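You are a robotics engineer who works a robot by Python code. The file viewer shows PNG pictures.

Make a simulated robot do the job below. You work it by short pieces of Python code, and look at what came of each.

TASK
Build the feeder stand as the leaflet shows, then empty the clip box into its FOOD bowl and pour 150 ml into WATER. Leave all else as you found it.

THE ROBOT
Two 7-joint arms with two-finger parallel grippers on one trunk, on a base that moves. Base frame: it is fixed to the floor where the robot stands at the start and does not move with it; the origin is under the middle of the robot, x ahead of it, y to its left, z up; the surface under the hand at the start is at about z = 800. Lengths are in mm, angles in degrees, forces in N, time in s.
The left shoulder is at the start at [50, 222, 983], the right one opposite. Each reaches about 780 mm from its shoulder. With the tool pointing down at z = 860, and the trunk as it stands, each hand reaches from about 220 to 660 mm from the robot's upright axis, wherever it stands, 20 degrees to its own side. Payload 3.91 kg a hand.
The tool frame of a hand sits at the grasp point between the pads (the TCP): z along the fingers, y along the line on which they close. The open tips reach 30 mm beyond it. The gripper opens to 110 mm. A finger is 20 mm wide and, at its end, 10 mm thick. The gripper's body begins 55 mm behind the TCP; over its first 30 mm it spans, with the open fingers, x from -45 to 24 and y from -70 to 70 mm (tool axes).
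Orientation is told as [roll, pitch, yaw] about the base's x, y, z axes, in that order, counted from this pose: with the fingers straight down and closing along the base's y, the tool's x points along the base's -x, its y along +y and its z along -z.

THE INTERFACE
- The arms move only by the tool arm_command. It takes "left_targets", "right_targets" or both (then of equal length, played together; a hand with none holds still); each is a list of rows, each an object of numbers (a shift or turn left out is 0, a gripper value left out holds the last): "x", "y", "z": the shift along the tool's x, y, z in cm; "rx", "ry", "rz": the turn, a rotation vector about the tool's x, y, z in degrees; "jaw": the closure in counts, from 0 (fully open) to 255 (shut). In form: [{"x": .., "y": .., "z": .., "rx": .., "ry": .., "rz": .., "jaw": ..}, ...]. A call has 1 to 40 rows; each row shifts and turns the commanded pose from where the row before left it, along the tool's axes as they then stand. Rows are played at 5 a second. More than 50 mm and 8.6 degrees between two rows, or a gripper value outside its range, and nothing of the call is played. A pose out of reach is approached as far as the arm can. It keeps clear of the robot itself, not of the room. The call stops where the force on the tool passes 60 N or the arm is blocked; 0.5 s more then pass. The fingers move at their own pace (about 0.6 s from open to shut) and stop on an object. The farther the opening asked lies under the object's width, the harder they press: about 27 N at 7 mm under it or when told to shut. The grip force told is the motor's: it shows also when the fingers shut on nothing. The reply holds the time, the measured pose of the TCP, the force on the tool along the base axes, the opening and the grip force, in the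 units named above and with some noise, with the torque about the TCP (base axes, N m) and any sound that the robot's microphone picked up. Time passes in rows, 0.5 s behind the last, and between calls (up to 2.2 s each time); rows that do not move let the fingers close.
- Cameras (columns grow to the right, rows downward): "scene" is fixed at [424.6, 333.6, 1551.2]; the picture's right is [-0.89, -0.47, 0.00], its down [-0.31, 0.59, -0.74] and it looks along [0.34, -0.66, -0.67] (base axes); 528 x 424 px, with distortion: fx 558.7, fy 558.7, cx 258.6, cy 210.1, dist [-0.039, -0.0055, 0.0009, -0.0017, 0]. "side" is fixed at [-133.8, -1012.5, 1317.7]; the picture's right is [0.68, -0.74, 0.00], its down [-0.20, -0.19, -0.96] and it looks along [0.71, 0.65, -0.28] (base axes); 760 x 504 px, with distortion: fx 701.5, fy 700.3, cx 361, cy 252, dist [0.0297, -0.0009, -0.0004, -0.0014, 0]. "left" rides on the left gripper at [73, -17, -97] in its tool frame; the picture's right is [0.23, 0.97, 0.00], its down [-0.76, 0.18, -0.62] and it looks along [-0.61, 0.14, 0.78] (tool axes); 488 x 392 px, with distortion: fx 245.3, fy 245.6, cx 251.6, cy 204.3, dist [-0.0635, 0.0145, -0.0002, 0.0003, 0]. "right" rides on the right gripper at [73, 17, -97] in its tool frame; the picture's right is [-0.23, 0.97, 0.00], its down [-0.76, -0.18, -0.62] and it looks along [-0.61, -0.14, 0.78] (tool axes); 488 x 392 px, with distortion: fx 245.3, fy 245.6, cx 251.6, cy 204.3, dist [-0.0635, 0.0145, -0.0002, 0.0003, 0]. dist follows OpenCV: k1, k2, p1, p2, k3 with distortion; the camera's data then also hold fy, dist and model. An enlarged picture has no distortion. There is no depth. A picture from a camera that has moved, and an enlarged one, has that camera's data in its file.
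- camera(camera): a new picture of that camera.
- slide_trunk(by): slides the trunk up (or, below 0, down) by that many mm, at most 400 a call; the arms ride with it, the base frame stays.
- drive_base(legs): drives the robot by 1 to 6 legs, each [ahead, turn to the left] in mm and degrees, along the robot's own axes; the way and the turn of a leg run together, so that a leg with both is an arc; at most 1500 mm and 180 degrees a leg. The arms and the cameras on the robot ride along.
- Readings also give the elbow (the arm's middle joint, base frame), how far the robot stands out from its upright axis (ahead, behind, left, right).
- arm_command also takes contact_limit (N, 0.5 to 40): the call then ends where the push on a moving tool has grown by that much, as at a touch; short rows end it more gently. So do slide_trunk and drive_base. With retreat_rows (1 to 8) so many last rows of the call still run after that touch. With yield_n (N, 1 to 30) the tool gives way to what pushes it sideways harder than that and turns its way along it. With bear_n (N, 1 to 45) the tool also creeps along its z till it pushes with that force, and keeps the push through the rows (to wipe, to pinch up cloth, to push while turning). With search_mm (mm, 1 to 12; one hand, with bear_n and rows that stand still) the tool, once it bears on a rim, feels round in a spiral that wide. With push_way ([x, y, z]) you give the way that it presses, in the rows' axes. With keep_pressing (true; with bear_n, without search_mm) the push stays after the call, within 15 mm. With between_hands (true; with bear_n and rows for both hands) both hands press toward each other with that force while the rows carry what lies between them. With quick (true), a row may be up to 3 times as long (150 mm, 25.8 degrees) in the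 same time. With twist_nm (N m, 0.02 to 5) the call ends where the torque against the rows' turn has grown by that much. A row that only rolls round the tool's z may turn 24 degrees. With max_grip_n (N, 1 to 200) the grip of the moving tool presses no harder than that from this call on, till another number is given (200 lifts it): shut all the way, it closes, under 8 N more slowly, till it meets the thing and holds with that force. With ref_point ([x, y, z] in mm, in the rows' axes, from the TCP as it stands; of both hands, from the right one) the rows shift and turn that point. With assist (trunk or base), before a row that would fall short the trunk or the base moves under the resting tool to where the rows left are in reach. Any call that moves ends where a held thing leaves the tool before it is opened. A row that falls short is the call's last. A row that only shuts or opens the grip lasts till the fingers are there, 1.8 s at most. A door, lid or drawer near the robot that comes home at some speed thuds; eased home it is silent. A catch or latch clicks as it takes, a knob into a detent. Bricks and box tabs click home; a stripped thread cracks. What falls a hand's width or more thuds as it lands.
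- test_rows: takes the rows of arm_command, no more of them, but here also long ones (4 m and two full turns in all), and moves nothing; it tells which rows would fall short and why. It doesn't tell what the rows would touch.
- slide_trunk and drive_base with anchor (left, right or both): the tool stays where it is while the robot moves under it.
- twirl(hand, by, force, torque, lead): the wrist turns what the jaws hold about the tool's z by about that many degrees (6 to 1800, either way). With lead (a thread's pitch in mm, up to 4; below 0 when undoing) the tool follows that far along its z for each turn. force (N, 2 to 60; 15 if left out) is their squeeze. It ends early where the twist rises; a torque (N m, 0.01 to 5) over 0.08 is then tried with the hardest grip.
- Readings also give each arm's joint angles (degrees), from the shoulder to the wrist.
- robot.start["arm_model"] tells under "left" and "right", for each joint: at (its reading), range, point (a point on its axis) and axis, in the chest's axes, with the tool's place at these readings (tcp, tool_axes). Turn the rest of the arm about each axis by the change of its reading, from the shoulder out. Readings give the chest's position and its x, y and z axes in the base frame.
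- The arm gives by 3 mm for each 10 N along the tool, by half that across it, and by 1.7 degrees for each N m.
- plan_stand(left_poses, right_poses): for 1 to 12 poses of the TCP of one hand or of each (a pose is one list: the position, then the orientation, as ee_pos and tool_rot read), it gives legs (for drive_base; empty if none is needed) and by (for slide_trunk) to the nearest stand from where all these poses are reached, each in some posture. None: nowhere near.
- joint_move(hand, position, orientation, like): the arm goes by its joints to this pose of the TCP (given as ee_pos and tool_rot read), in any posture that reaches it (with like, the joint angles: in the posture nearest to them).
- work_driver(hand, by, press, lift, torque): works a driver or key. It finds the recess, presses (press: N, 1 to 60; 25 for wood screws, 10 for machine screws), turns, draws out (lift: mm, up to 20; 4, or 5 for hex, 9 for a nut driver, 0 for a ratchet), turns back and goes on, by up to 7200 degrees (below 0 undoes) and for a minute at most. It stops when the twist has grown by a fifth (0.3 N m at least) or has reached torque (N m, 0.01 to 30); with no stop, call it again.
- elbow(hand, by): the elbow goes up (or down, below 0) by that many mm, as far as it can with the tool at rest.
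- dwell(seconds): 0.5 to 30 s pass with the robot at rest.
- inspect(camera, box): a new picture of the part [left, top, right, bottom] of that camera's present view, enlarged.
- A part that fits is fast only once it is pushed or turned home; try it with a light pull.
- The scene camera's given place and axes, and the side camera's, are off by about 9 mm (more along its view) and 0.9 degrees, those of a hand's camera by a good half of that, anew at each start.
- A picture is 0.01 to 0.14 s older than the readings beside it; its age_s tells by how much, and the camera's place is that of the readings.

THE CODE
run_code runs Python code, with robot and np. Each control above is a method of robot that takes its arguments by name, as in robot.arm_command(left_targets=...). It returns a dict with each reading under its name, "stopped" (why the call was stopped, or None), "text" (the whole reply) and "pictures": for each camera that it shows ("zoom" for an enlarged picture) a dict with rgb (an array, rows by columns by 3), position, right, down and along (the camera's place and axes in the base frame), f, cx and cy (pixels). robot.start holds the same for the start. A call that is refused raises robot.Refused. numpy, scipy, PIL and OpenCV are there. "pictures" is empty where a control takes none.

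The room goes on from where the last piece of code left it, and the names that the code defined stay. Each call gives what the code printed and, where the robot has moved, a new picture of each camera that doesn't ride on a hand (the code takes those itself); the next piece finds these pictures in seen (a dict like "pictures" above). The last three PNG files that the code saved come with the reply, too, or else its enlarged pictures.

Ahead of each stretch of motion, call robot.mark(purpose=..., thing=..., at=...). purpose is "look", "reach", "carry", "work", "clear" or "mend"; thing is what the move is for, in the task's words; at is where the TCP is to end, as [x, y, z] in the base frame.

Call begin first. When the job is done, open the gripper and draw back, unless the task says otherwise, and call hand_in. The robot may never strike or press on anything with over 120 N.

Request:
begin()

```text
The code runs in /workdir/runs/start0.
clock: 0.0
left_ee_pos: [401.9, -35.8, 1002.0]
left_tool_rot: [0.0, 0.0, 0.0]
left_force: [0.0, -1.0, -0.1]
left_wrist_torque: [0.02, 0.01, -0.02]
left_grip_width: 110.0
left_gripper_force: 0.0
left_joint angles: [109.8, 4.1, -75.0, 77.0, -73.4, 109.6, -101.6]
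left_elbow: [329.9, 223.4, 1089.8]
right_ee_pos: [326.4, -422.8, 973.7]
right_tool_rot: [-0.1, 0.0, 0.0]
right_force: [0.4, -0.8, -0.4]
right_wrist_torque: [0.0, -0.01, -0.01]
right_grip_width: 110.2
right_gripper_force: 0.1
right_joint angles: [9.6, 119.8, 2.9, 105.6, 122.0, -94.1, 15.0]
right_elbow: [44.4, -479.7, 1131.6]
trunk travel left (down, up): [-225.0, 257.0]
robot x, y, heading: [1.8, 1.0, 0.1]
stands out: [447.0, 293.0, 293.0, 549.0]
chest position: [0.5, 0.5, 982.3]
chest axes: [[1.0, 0.0, 0.0], [0.0, 1.0, 0.0], [0.0, 0.0, 1.0]]
at 0 s; pictures: scene, side
```

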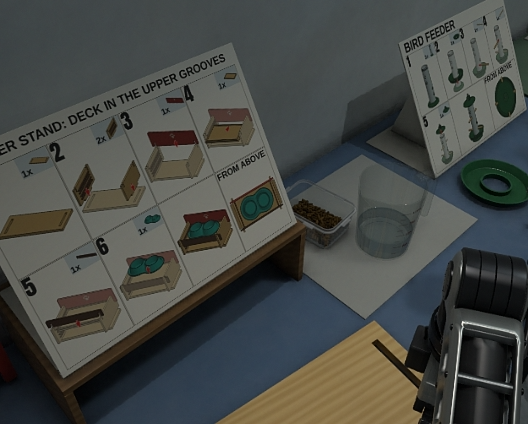

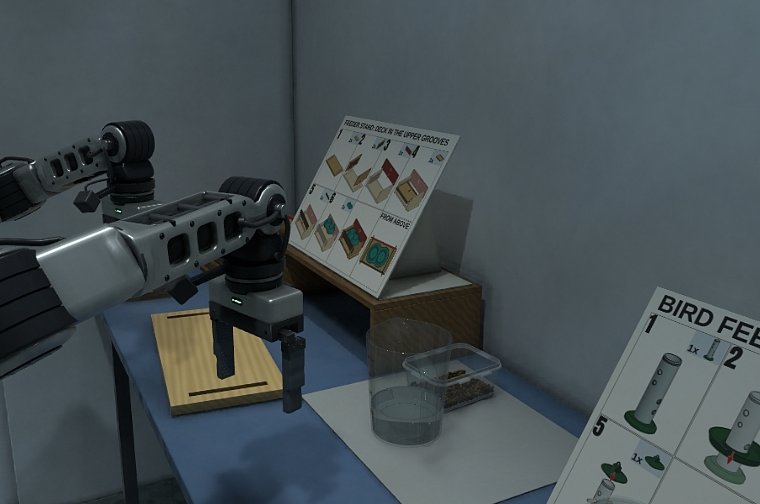

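```python
from PIL import Image
import cv2, json
print(robot.start.keys())
print(robot.start['arm_model'])
def save(pic,name,gain=1.0,scale=1):
    a=np.clip(pic['rgb'].astype(float)*gain,0,255).astype(np.uint8)
    im=Image.fromarray(a)
    if scale!=1: im=im.resize((int(im.width*scale),int(im.height*scale)),Image.LANCZOS)
    im.save(name)
L=robot.camera(camera='left'); R=robot.camera(camera='right')
print(L['text']); print(L['pictures']['left'].keys())
save(L['pictures']['left'],'l.png',1.5,2); save(R['pictures']['right'],'r.png',1.5,2)
Z=robot.inspect(camera='scene',box=[0,30,310,390])
print(Z['text'])
print({k:v for k,v in Z['pictures']['zoom'].items() if k!='rgb'}, Z['pictures']['zoom']['rgb'].shape)
save(Z['pictures']['zoom'],'z.png',1.8)
```

```text
dict_keys(['stopped', 'text', 'clock', 'left_ee_pos', 'left_tool_rot', 'left_force', 'left_wrist_torque', 'left_grip_width', 'left_gripper_force', 'left_joint angles', 'left_elbow', 'right_ee_pos', 'right_tool_rot', 'right_force', 'right_wrist_torque', 'right_grip_width', 'right_gripper_force', 'right_joint angles', 'right_elbow', 'trunk travel left (down, up)', 'robot x, y, heading', 'stands out', 'chest position', 'chest axes', 'pictures', 'arm_model'])
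{'left': {'at': [109.84, 4.12, -75.04, 76.97, -73.36, 109.62, -101.64], 'range': [[-66.0, 170.0], [-23.0, 147.0], [-147.0, 147.0], [2.0, 144.0], [-164.0, 164.0], [-115.0, 115.0], [-172.0, 172.0]], 'point': [[50.0, 157.8, 0.0], [50.0, 222.2, 0.0], [133.8, 228.7, 30.2], [328.8, 224.4, 106.1], [364.6, 145.1, 142.4], [401.8, -35.6, 208.2], [401.8, -35.6, 153.2]], 'axis': [[0.0, -1.0, 0.0], [-0.3394, 0.0, 0.9406], [-0.9382, -0.0719, -0.3386], [0.3454, -0.2575, -0.9024], [-0.1897, 0.9226, -0.3359], [0.9795, 0.2015, 0.0], [-0.0001, 0.0001, 1.0]], 'slides': [False, False, False, False, False, False, False], 'tcp': [401.8, -35.6, 18.2], 'tool_axes': [[-1.0, 0.0004, -0.0001], [0.0004, 1.0, -0.0001], [0.0001, -0.0001, -1.0]]}, 'right': {'at': [9.6, 119.76, 2.94, 105.59, 121.96, -94.07, 14.97], 'range': [[-66.0, 170.0], [-23.0, 147.0], [-147.0, 147.0], [2.0, 144.0], [-164.0, 164.0], [-115.0, 115.0], [-172.0, 172.0]], 'point': [[50.0, -157.8, 0.0], [50.0, -222.2, 0.0], [42.6, -299.7, 43.7], [44.9, -480.1, 149.9], [137.4, -472.9, 167.0], [326.1, -422.4, 180.9], [326.1, -422.4, 125.9]], 'axis': [[0.0, -1.0, 0.0], [-0.986, 0.0, -0.1667], [-0.0827, -0.8681, 0.4894], [-0.195, 0.4957, 0.8463], [0.9636, 0.2577, 0.0711], [0.2584, -0.966, -0.0001], [0.0, 0.0001, -1.0]], 'slides': [False, False, False, False, False, False, False], 'tcp': [326.1, -422.4, -9.1], 'tool_axes': [[-1.0, 0.0, 0.0], [0.0, 1.0, 0.0001], [0.0, 0.0001, -1.0]]}}
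taken
dict_keys(['position', 'right', 'down', 'along', 'f', 'cx', 'cy', 'fy', 'dist', 'model', 'age_s', 'rgb'])
1.17 times; it has an f, cx and cy of its own
{'position': array([ 424.6,  333.6, 1551.2]), 'right': array([-0.885 , -0.4656,  0.    ]), 'down': array([-0.3127,  0.5943, -0.7409]), 'along': array([ 0.345 , -0.6557, -0.6716]), 'f': 651.9, 'cx': 324.1, 'cy': 212.9, 'age_s': 0.071} (425, 528, 3)
at 0 s; pictures: l.png, r.png, z.png
```

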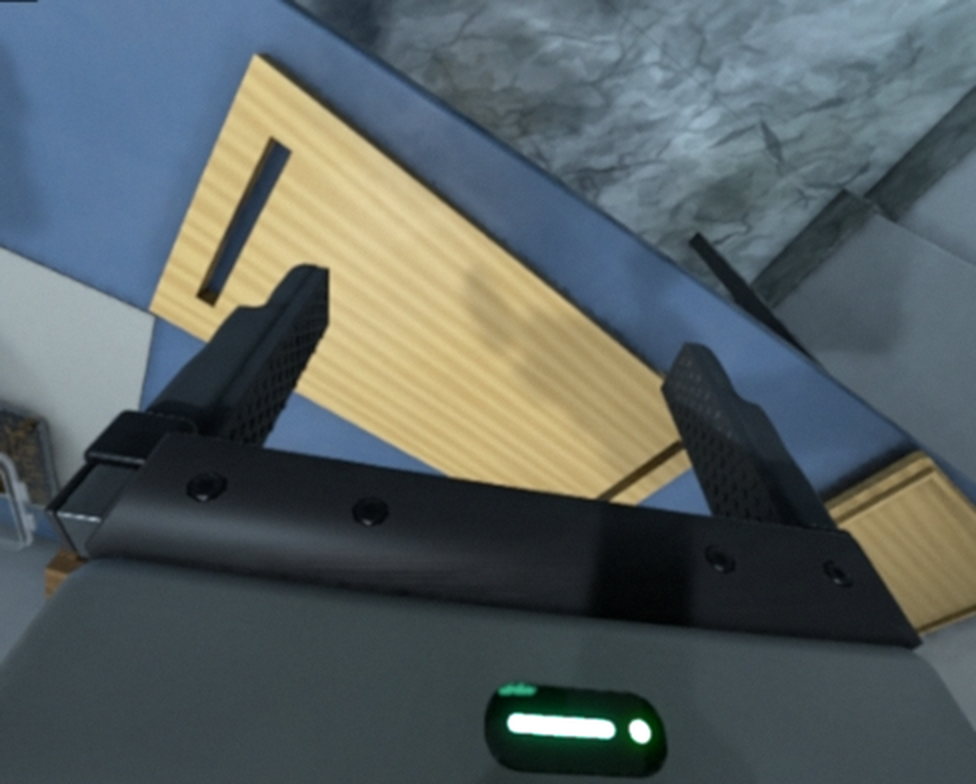

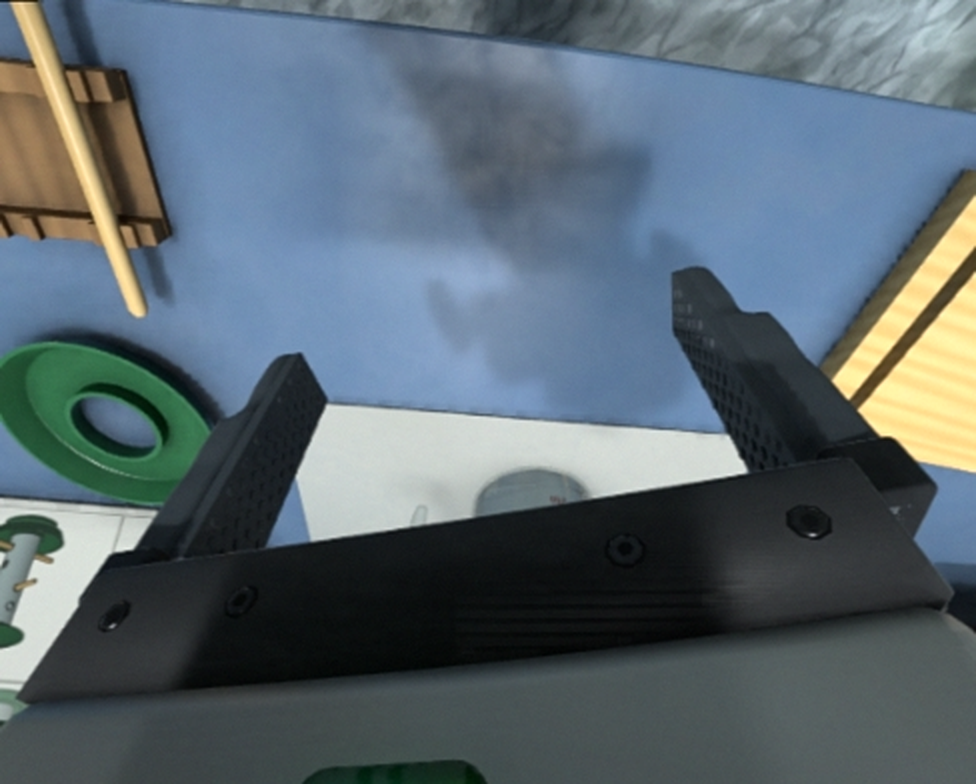

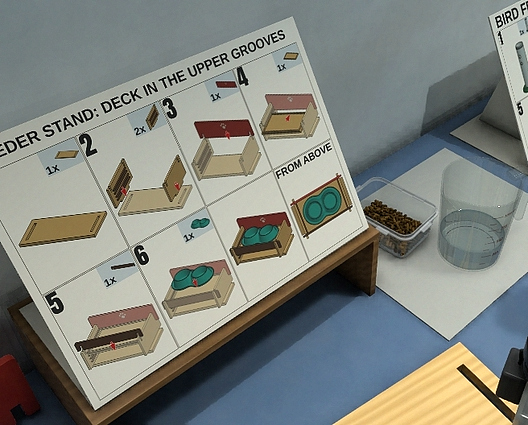

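```python
def zoom(cam,box,name=None,gain=1.8,scale=2):
    Z=robot.inspect(camera=cam,box=box)['pictures']['zoom']
    if name: save(Z,name,gain,scale)
    return Z
def mosaic(pics,name,gain=1.8,cols=2):
    h=max(p['rgb'].shape[0] for p in pics); w=max(p['rgb'].shape[1] for p in pics)
    rows=(len(pics)+cols-1)//cols
    M=np.zeros((h*rows,w*cols,3))
    for i,p in enumerate(pics):
        a=p['rgb']; M[(i//cols)*h:(i//cols)*h+a.shape[0],(i%cols)*w:(i%cols)*w+a.shape[1]]=a
    Image.fromarray(np.clip(M*gain,0,255).astype(np.uint8)).save(name)
zoom('scene',[55,110,165,225],'a.png',2.0)
zoom('scene',[135,85,215,190],'b.png',2.0)
zoom('scene',[190,65,270,165],'c.png',2.0)
```

```text
at 0 s; pictures: a.png, b.png, c.png
```

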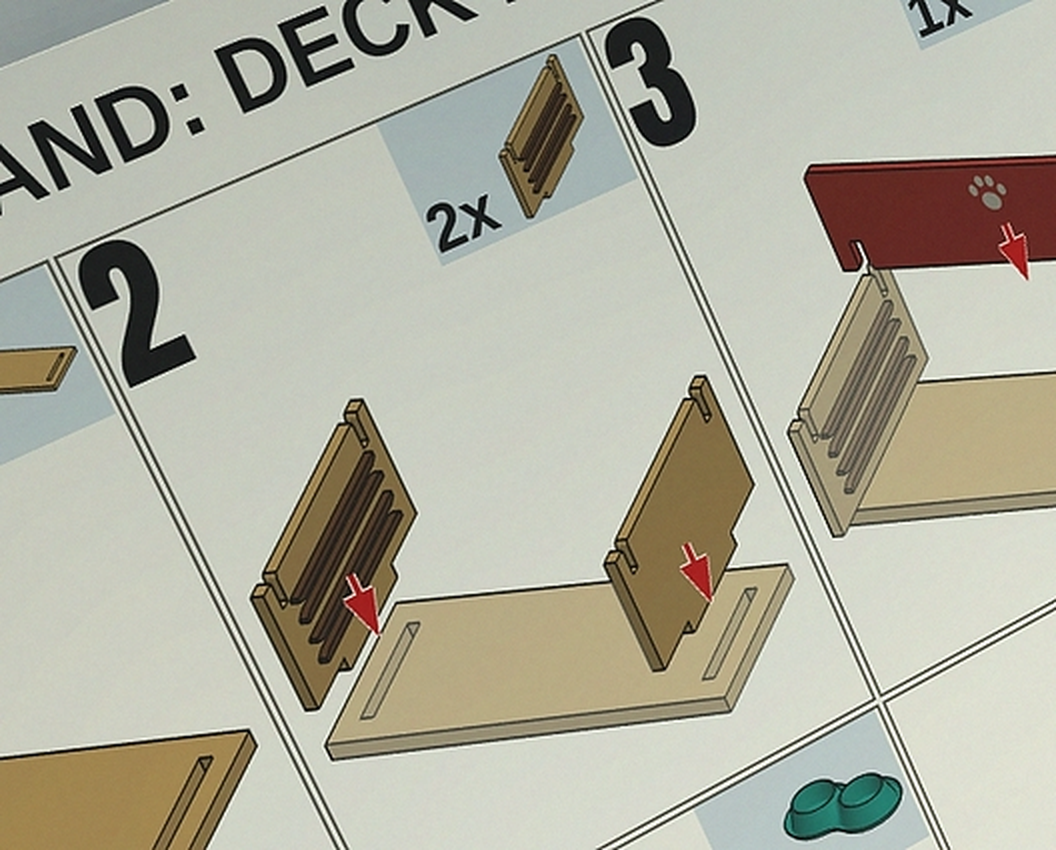

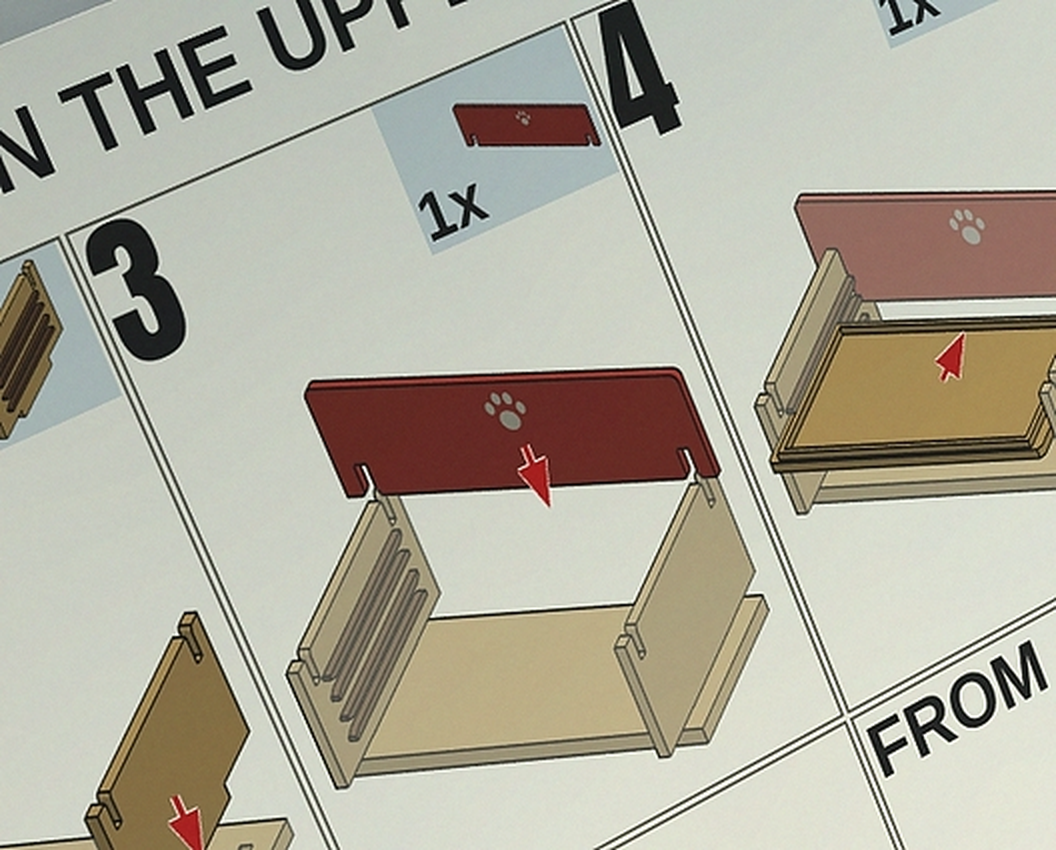

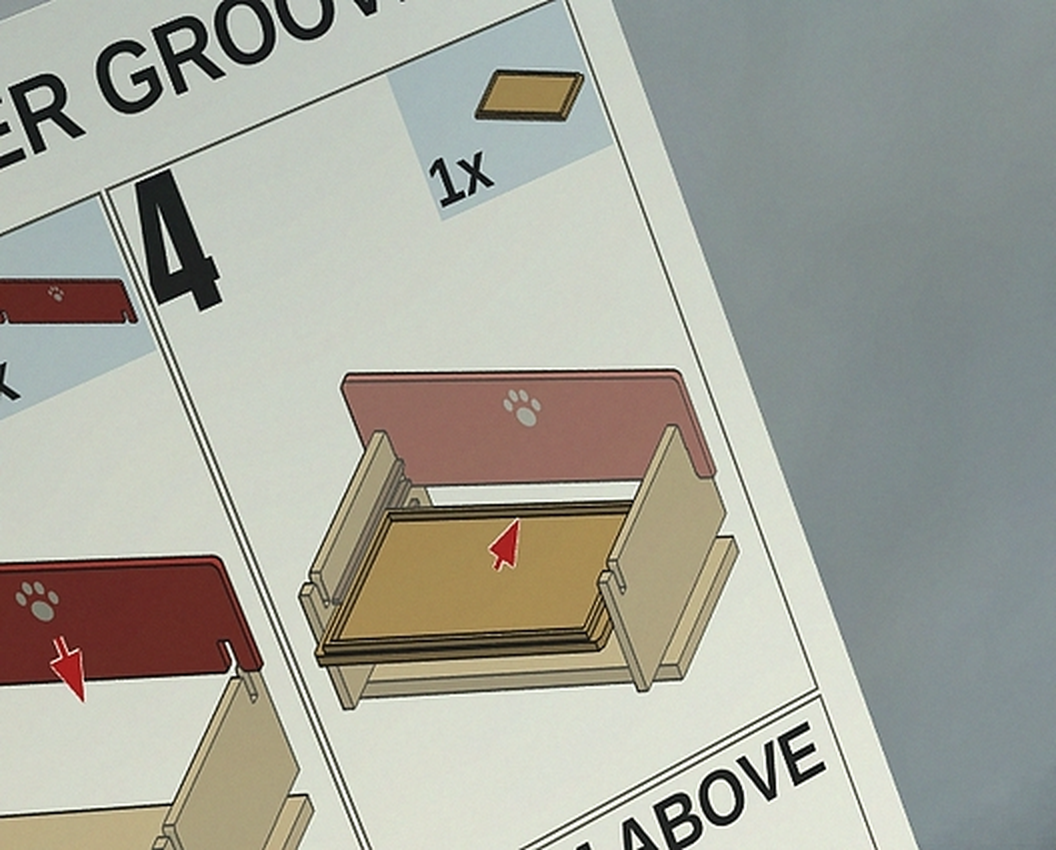

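```python
zoom('scene',[25,245,135,355],'a.png',2.0)
zoom('scene',[105,205,195,305],'b.png',2.0)
zoom('scene',[175,165,295,260],'c.png',2.0)
```

```text
at 0 s; pictures: a.png, b.png, c.png
```

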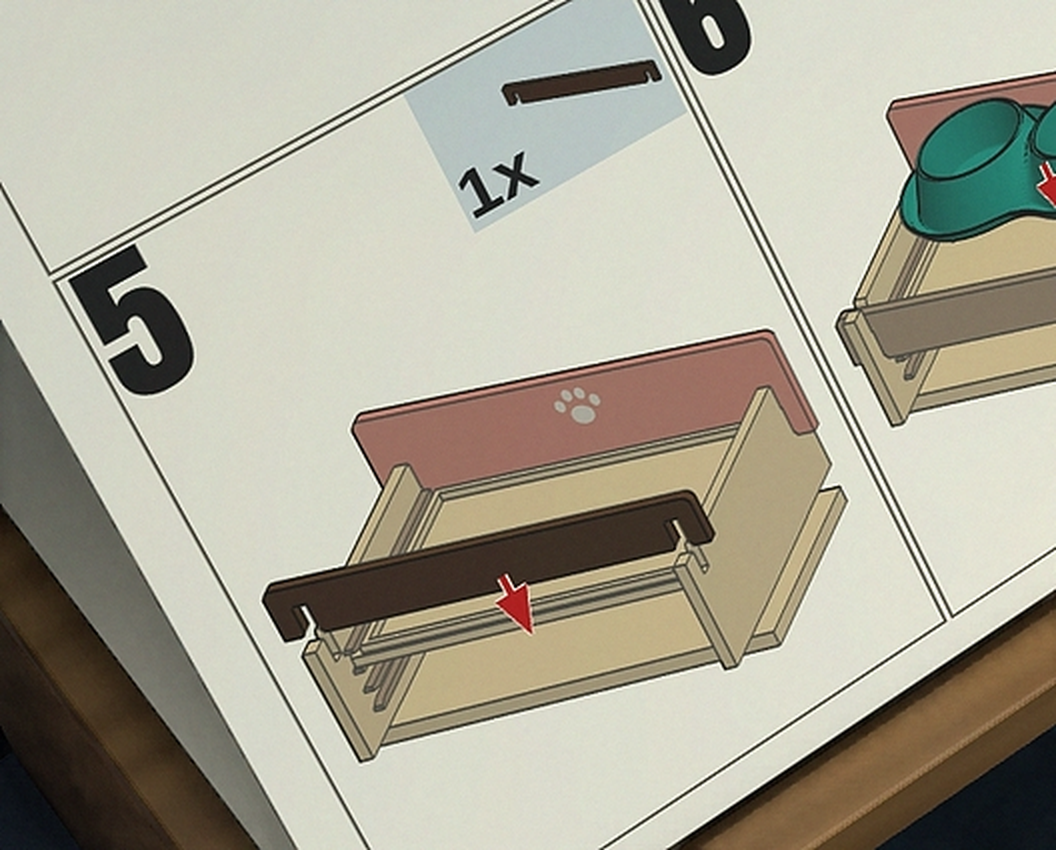

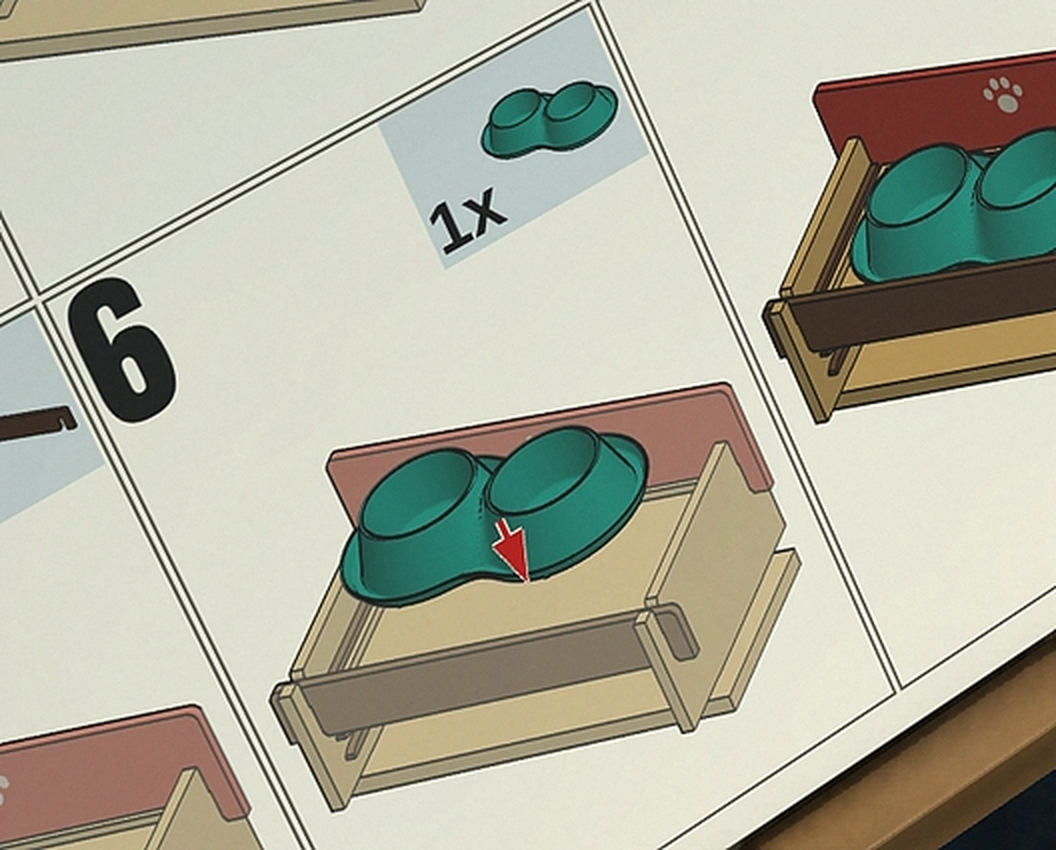

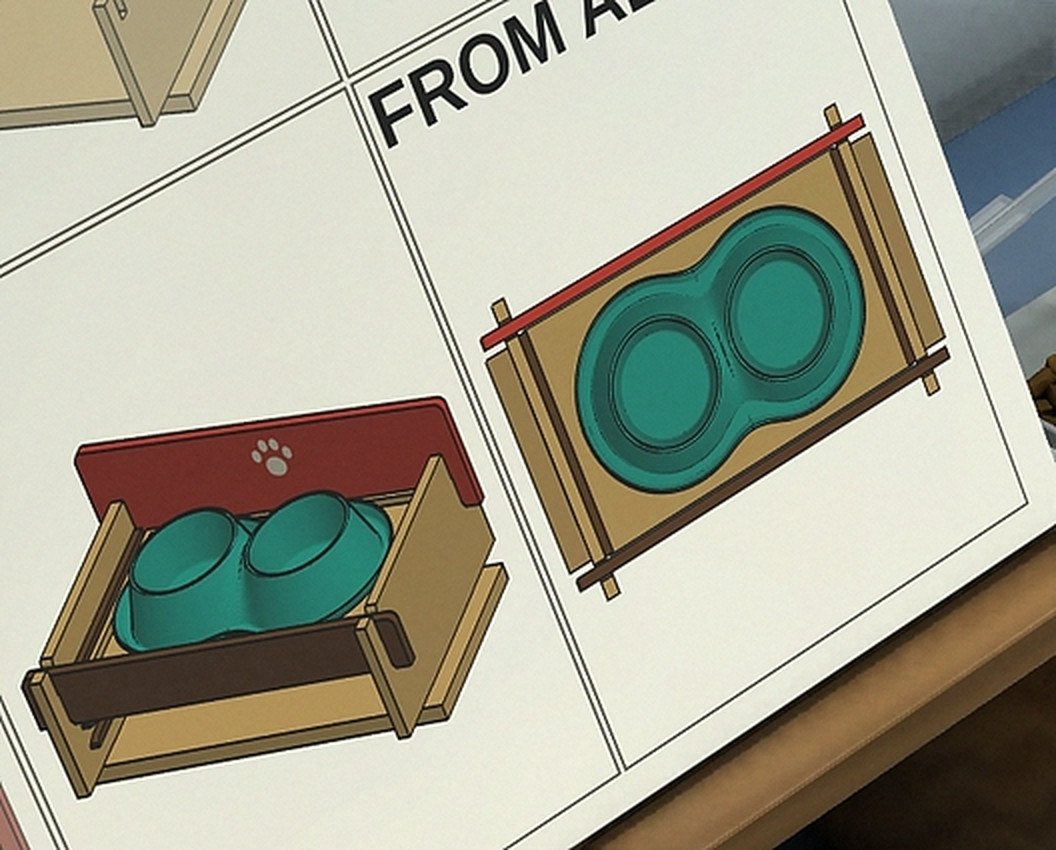

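```python
zoom('side',[0,150,360,440],'a.png',2.0,1.5)
zoom('side',[290,290,590,504],'b.png',2.0,1.5)
zoom('scene',[270,130,480,320],'c.png',2.0)
```

```text
at 0 s; pictures: a.png, b.png, c.png
```

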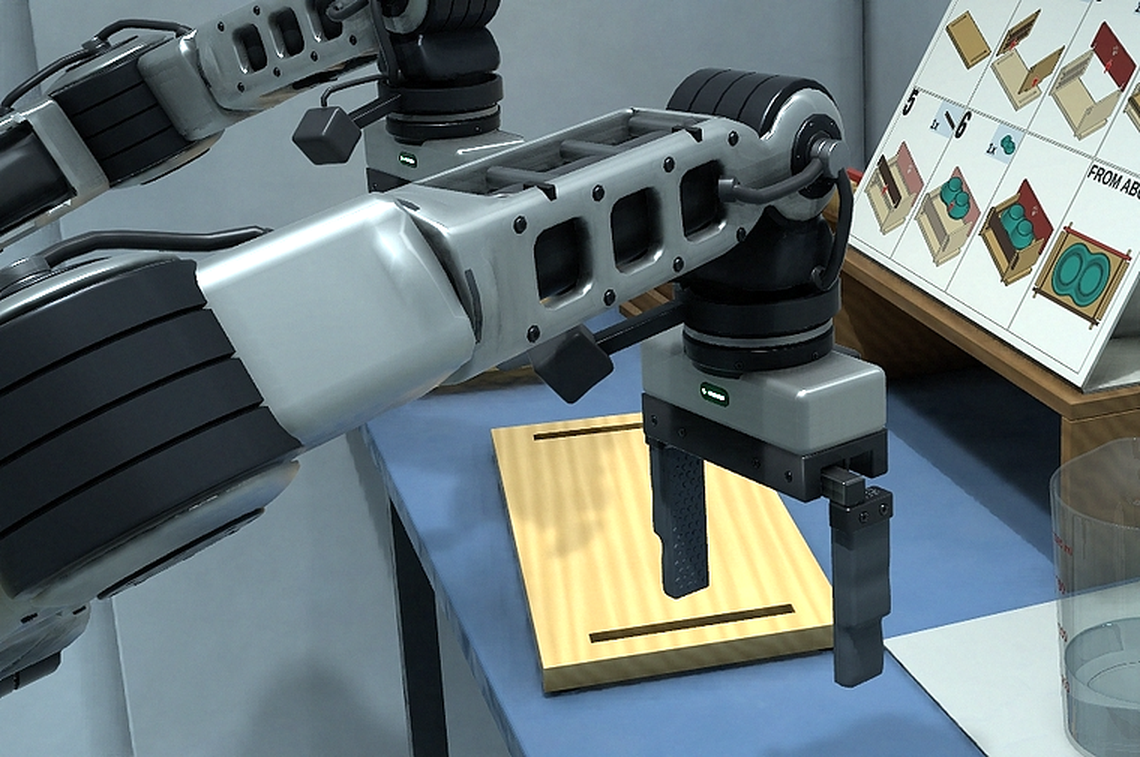

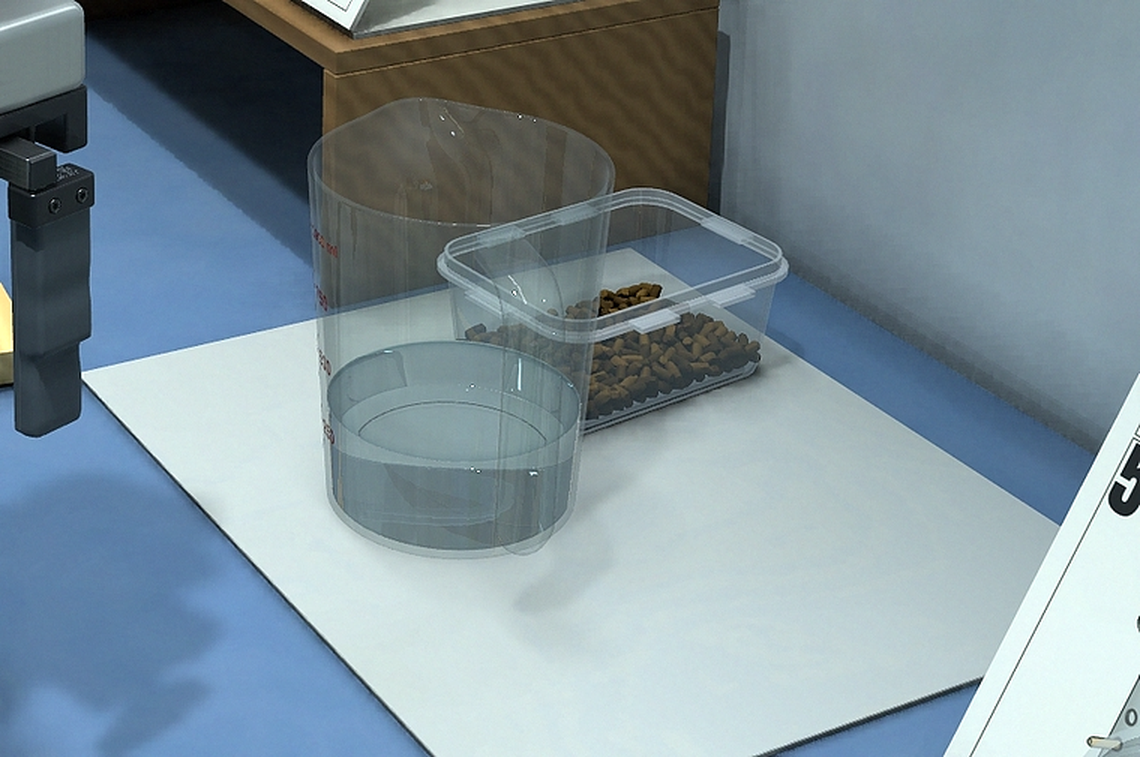

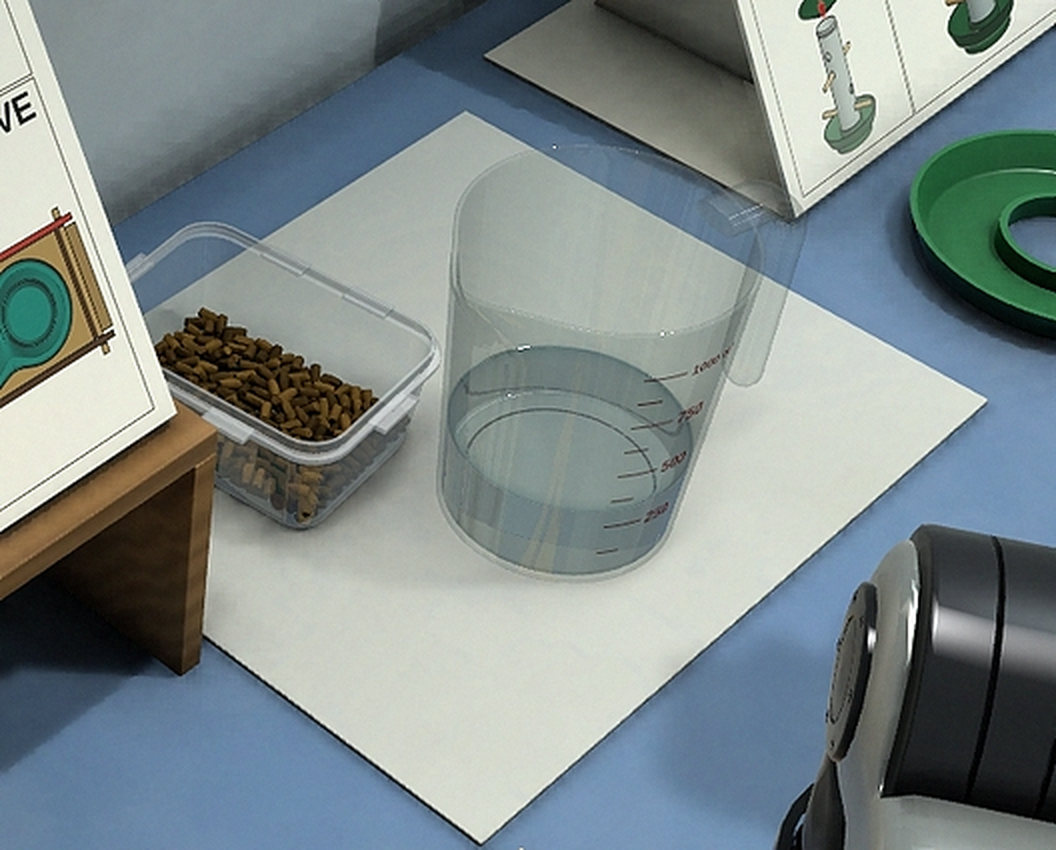

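```python
from scipy.spatial.transform import Rotation as Rot
from scipy.optimize import least_squares
def K(p):
    return np.array([[p['f'],0,p['cx']],[0,p.get('fy',p['f']),p['cy']],[0,0,1.]]), np.array(p.get('dist',[0,0,0,0,0]),float)
def RC(p): return np.array([p['right'],p['down'],p['along']],float)
def proj(p,P):
    P=np.atleast_2d(np.array(P,float)); Q=(P-p['position'])@RC(p).T
    k,d=K(p); x=Q[:,0]/Q[:,2]; y=Q[:,1]/Q[:,2]; r2=x*x+y*y
    rad=1+d[0]*r2+d[1]*r2**2+d[4]*r2**3
    xd=x*rad+2*d[2]*x*y+d[3]*(r2+2*x*x); yd=y*rad+d[2]*(r2+2*y*y)+2*d[3]*x*y
    uv=np.stack([k[0,0]*xd+k[0,2],k[1,1]*yd+k[1,2]],1)
    uv[(Q[:,2]<=1)|(r2>3.0)]=-1e4
    return uv
def ray(p,uv):
    k,d=K(p); u=cv2.undistortPointsIter(np.array(uv,float).reshape(-1,1,2),k,d,None,None,(cv2.TERM_CRITERIA_COUNT|cv2.TERM_CRITERIA_EPS,50,1e-9)).reshape(-1,2)
    v=np.c_[u,np.ones(len(u))]@RC(p); return v/np.linalg.norm(v,axis=1)[:,None]
def onz(p,uv,z):
    v=ray(p,uv); t=(z-p['position'][2])/v[:,2]; return p['position']+v*t[:,None]
def onplane(p,uv,P0,n):
    v=ray(p,uv); n=np.array(n,float); t=((np.array(P0)-p['position'])@n)/(v@n); return p['position']+v*t[:,None]
def tri(obs):
    A=np.zeros((3,3)); b=np.zeros(3); rs=[]
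    for p,uv in obs:
        v=ray(p,uv)[0]; M=np.eye(3)-np.outer(v,v); A+=M; b+=M@p['position']; rs.append((M,p['position']))
    X=np.linalg.solve(A,b); return X,[round(float(np.linalg.norm(M@(X-c))),1) for M,c in rs]
def rect(p,z,xr,yr,s=1.0,gain=1.5,grid=50,name=None):
    # picture: up = +x, left = +y
    xs=np.arange(xr[1],xr[0],-1/s); ys=np.arange(yr[1],yr[0],-1/s)
    X,Y=np.meshgrid(xs,ys,indexing='ij'); uv=proj(p,np.c_[X.ravel(),Y.ravel(),np.full(X.size,z)]).astype(np.float32)
    im=cv2.remap(p['rgb'],uv[:,0].reshape(X.shape),uv[:,1].reshape(X.shape),cv2.INTER_CUBIC)
    im=np.clip(im*float(gain),0,255).astype(np.uint8).copy()
    if grid:
        ov=im.copy()
        for x in range(int(np.ceil(xr[0]/grid))*grid,int(xr[1]),grid):
            r=int(round((xr[1]-x)*s)); cv2.line(ov,(0,r),(im.shape[1],r),(255,255,0),1); cv2.putText(im,str(x),(2,r-2),0,0.4,(255,60,60),1); cv2.putText(ov,str(x),(2,r-2),0,0.4,(255,60,60),1)
        for y in range(int(np.ceil(yr[0]/grid))*grid,int(yr[1]),grid):
            c=int(round((yr[1]-y)*s)); cv2.line(ov,(c,0),(c,im.shape[0]),(255,255,0),1); cv2.putText(im,str(y),(c+2,12),0,0.4,(255,60,60),1); cv2.putText(ov,str(y),(c+2,12),0,0.4,(255,60,60),1)
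        im=cv2.addWeighted(im,0.7,ov,0.3,0)
    if name: Image.fromarray(im).save(name)
    return im
np.set_printoptions(precision=1,suppress=True,linewidth=160)
S0=robot.start['pictures']; L0=L['pictures']['left']; R0=R['pictures']['right']
a=rect(S0['scene'],800,(100,900),(-900,500),0.7,2.0,100); b=rect(S0['side'],800,(100,900),(-900,500),0.7,2.0,100)
Image.fromarray(np.vstack([a,b])).save('a.png')
a=rect(L0,800,(100,900),(-900,500),0.7,1.2,100); b=rect(R0,800,(100,900),(-900,500),0.7,1.2,100)
Image.fromarray(np.vstack([a,b])).save('b.png')
zoom('left',[380,200,488,340],'c.png',1.3)
```

```text
at 0 s; pictures: a.png, b.png, c.png
```

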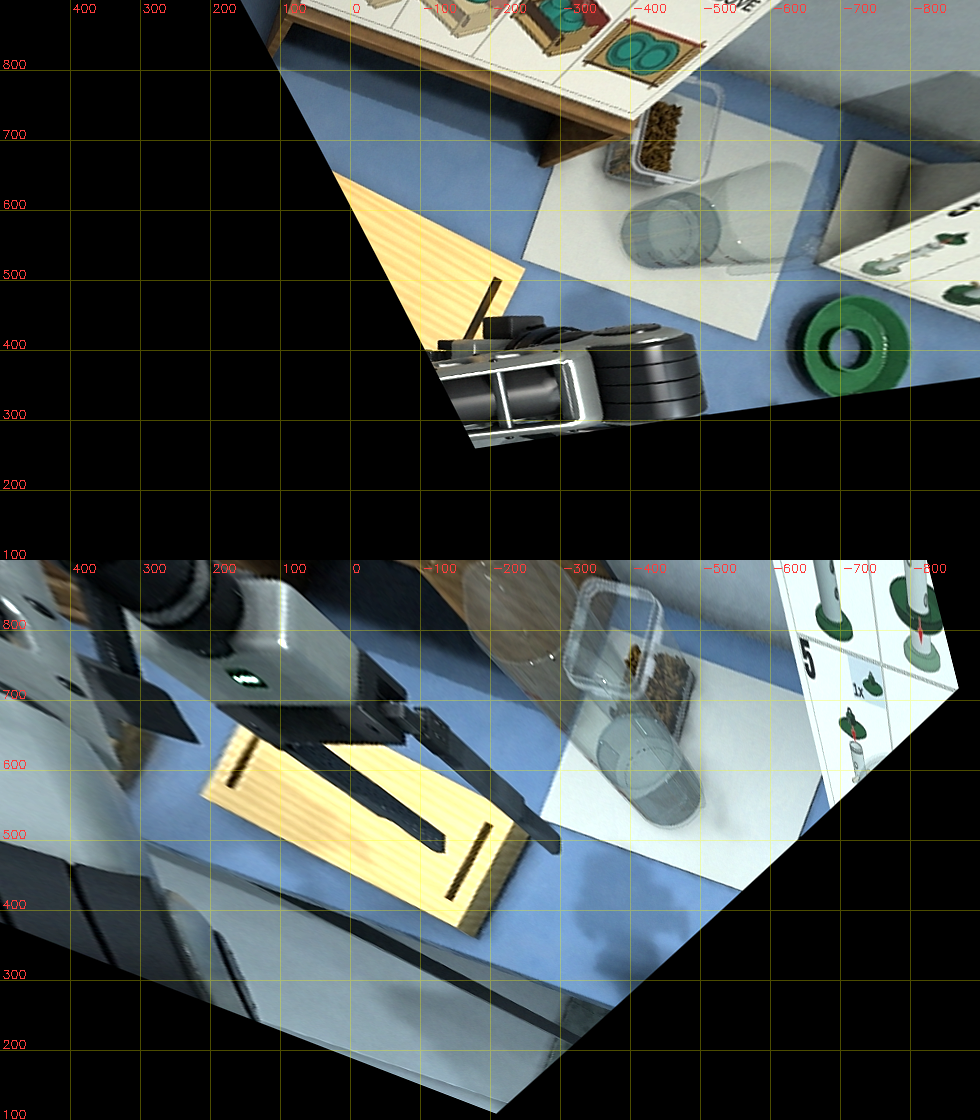

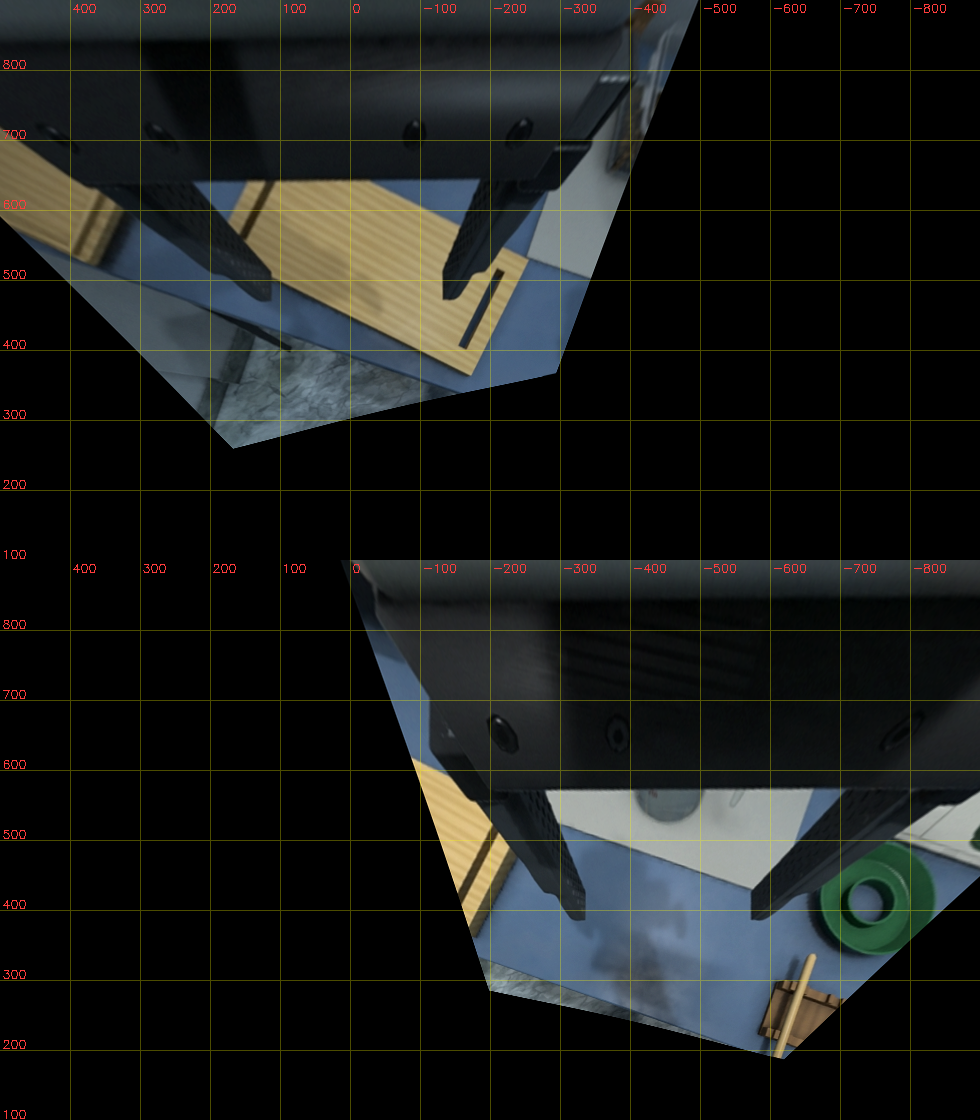

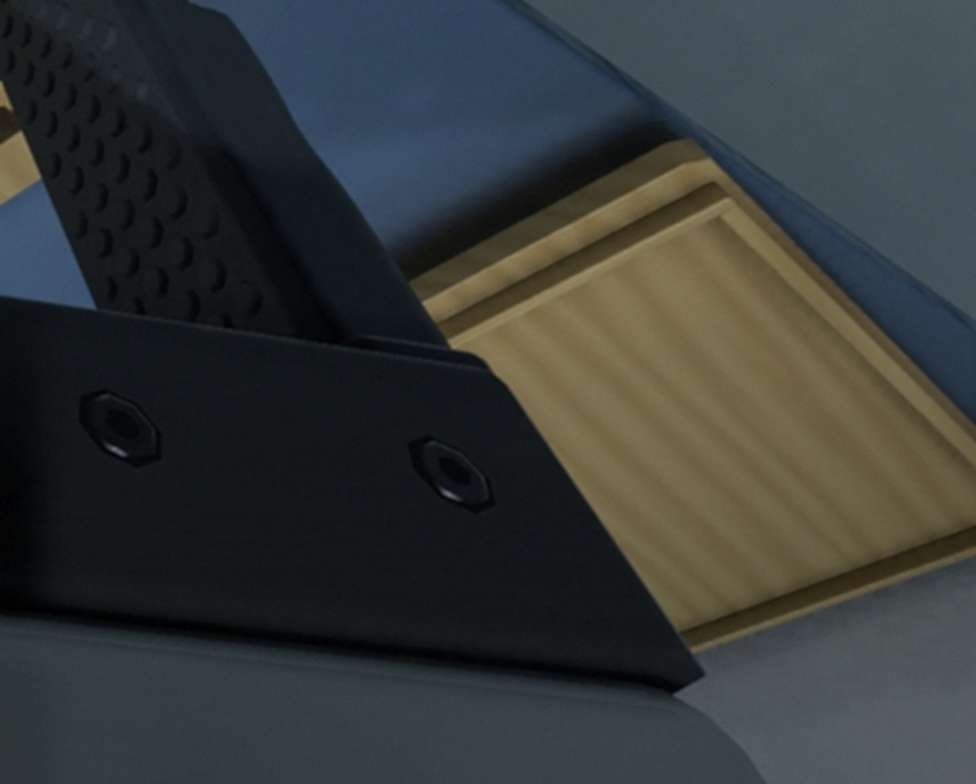

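```python
zoom('side',[90,230,230,330],'a.png',2.5,1.5)
zoom('side',[230,170,400,340],'b.png',2.5,1.5)
zoom('scene',[0,290,130,424],'c.png',3.0)
```

```text
at 0 s; pictures: a.png, b.png, c.png
```

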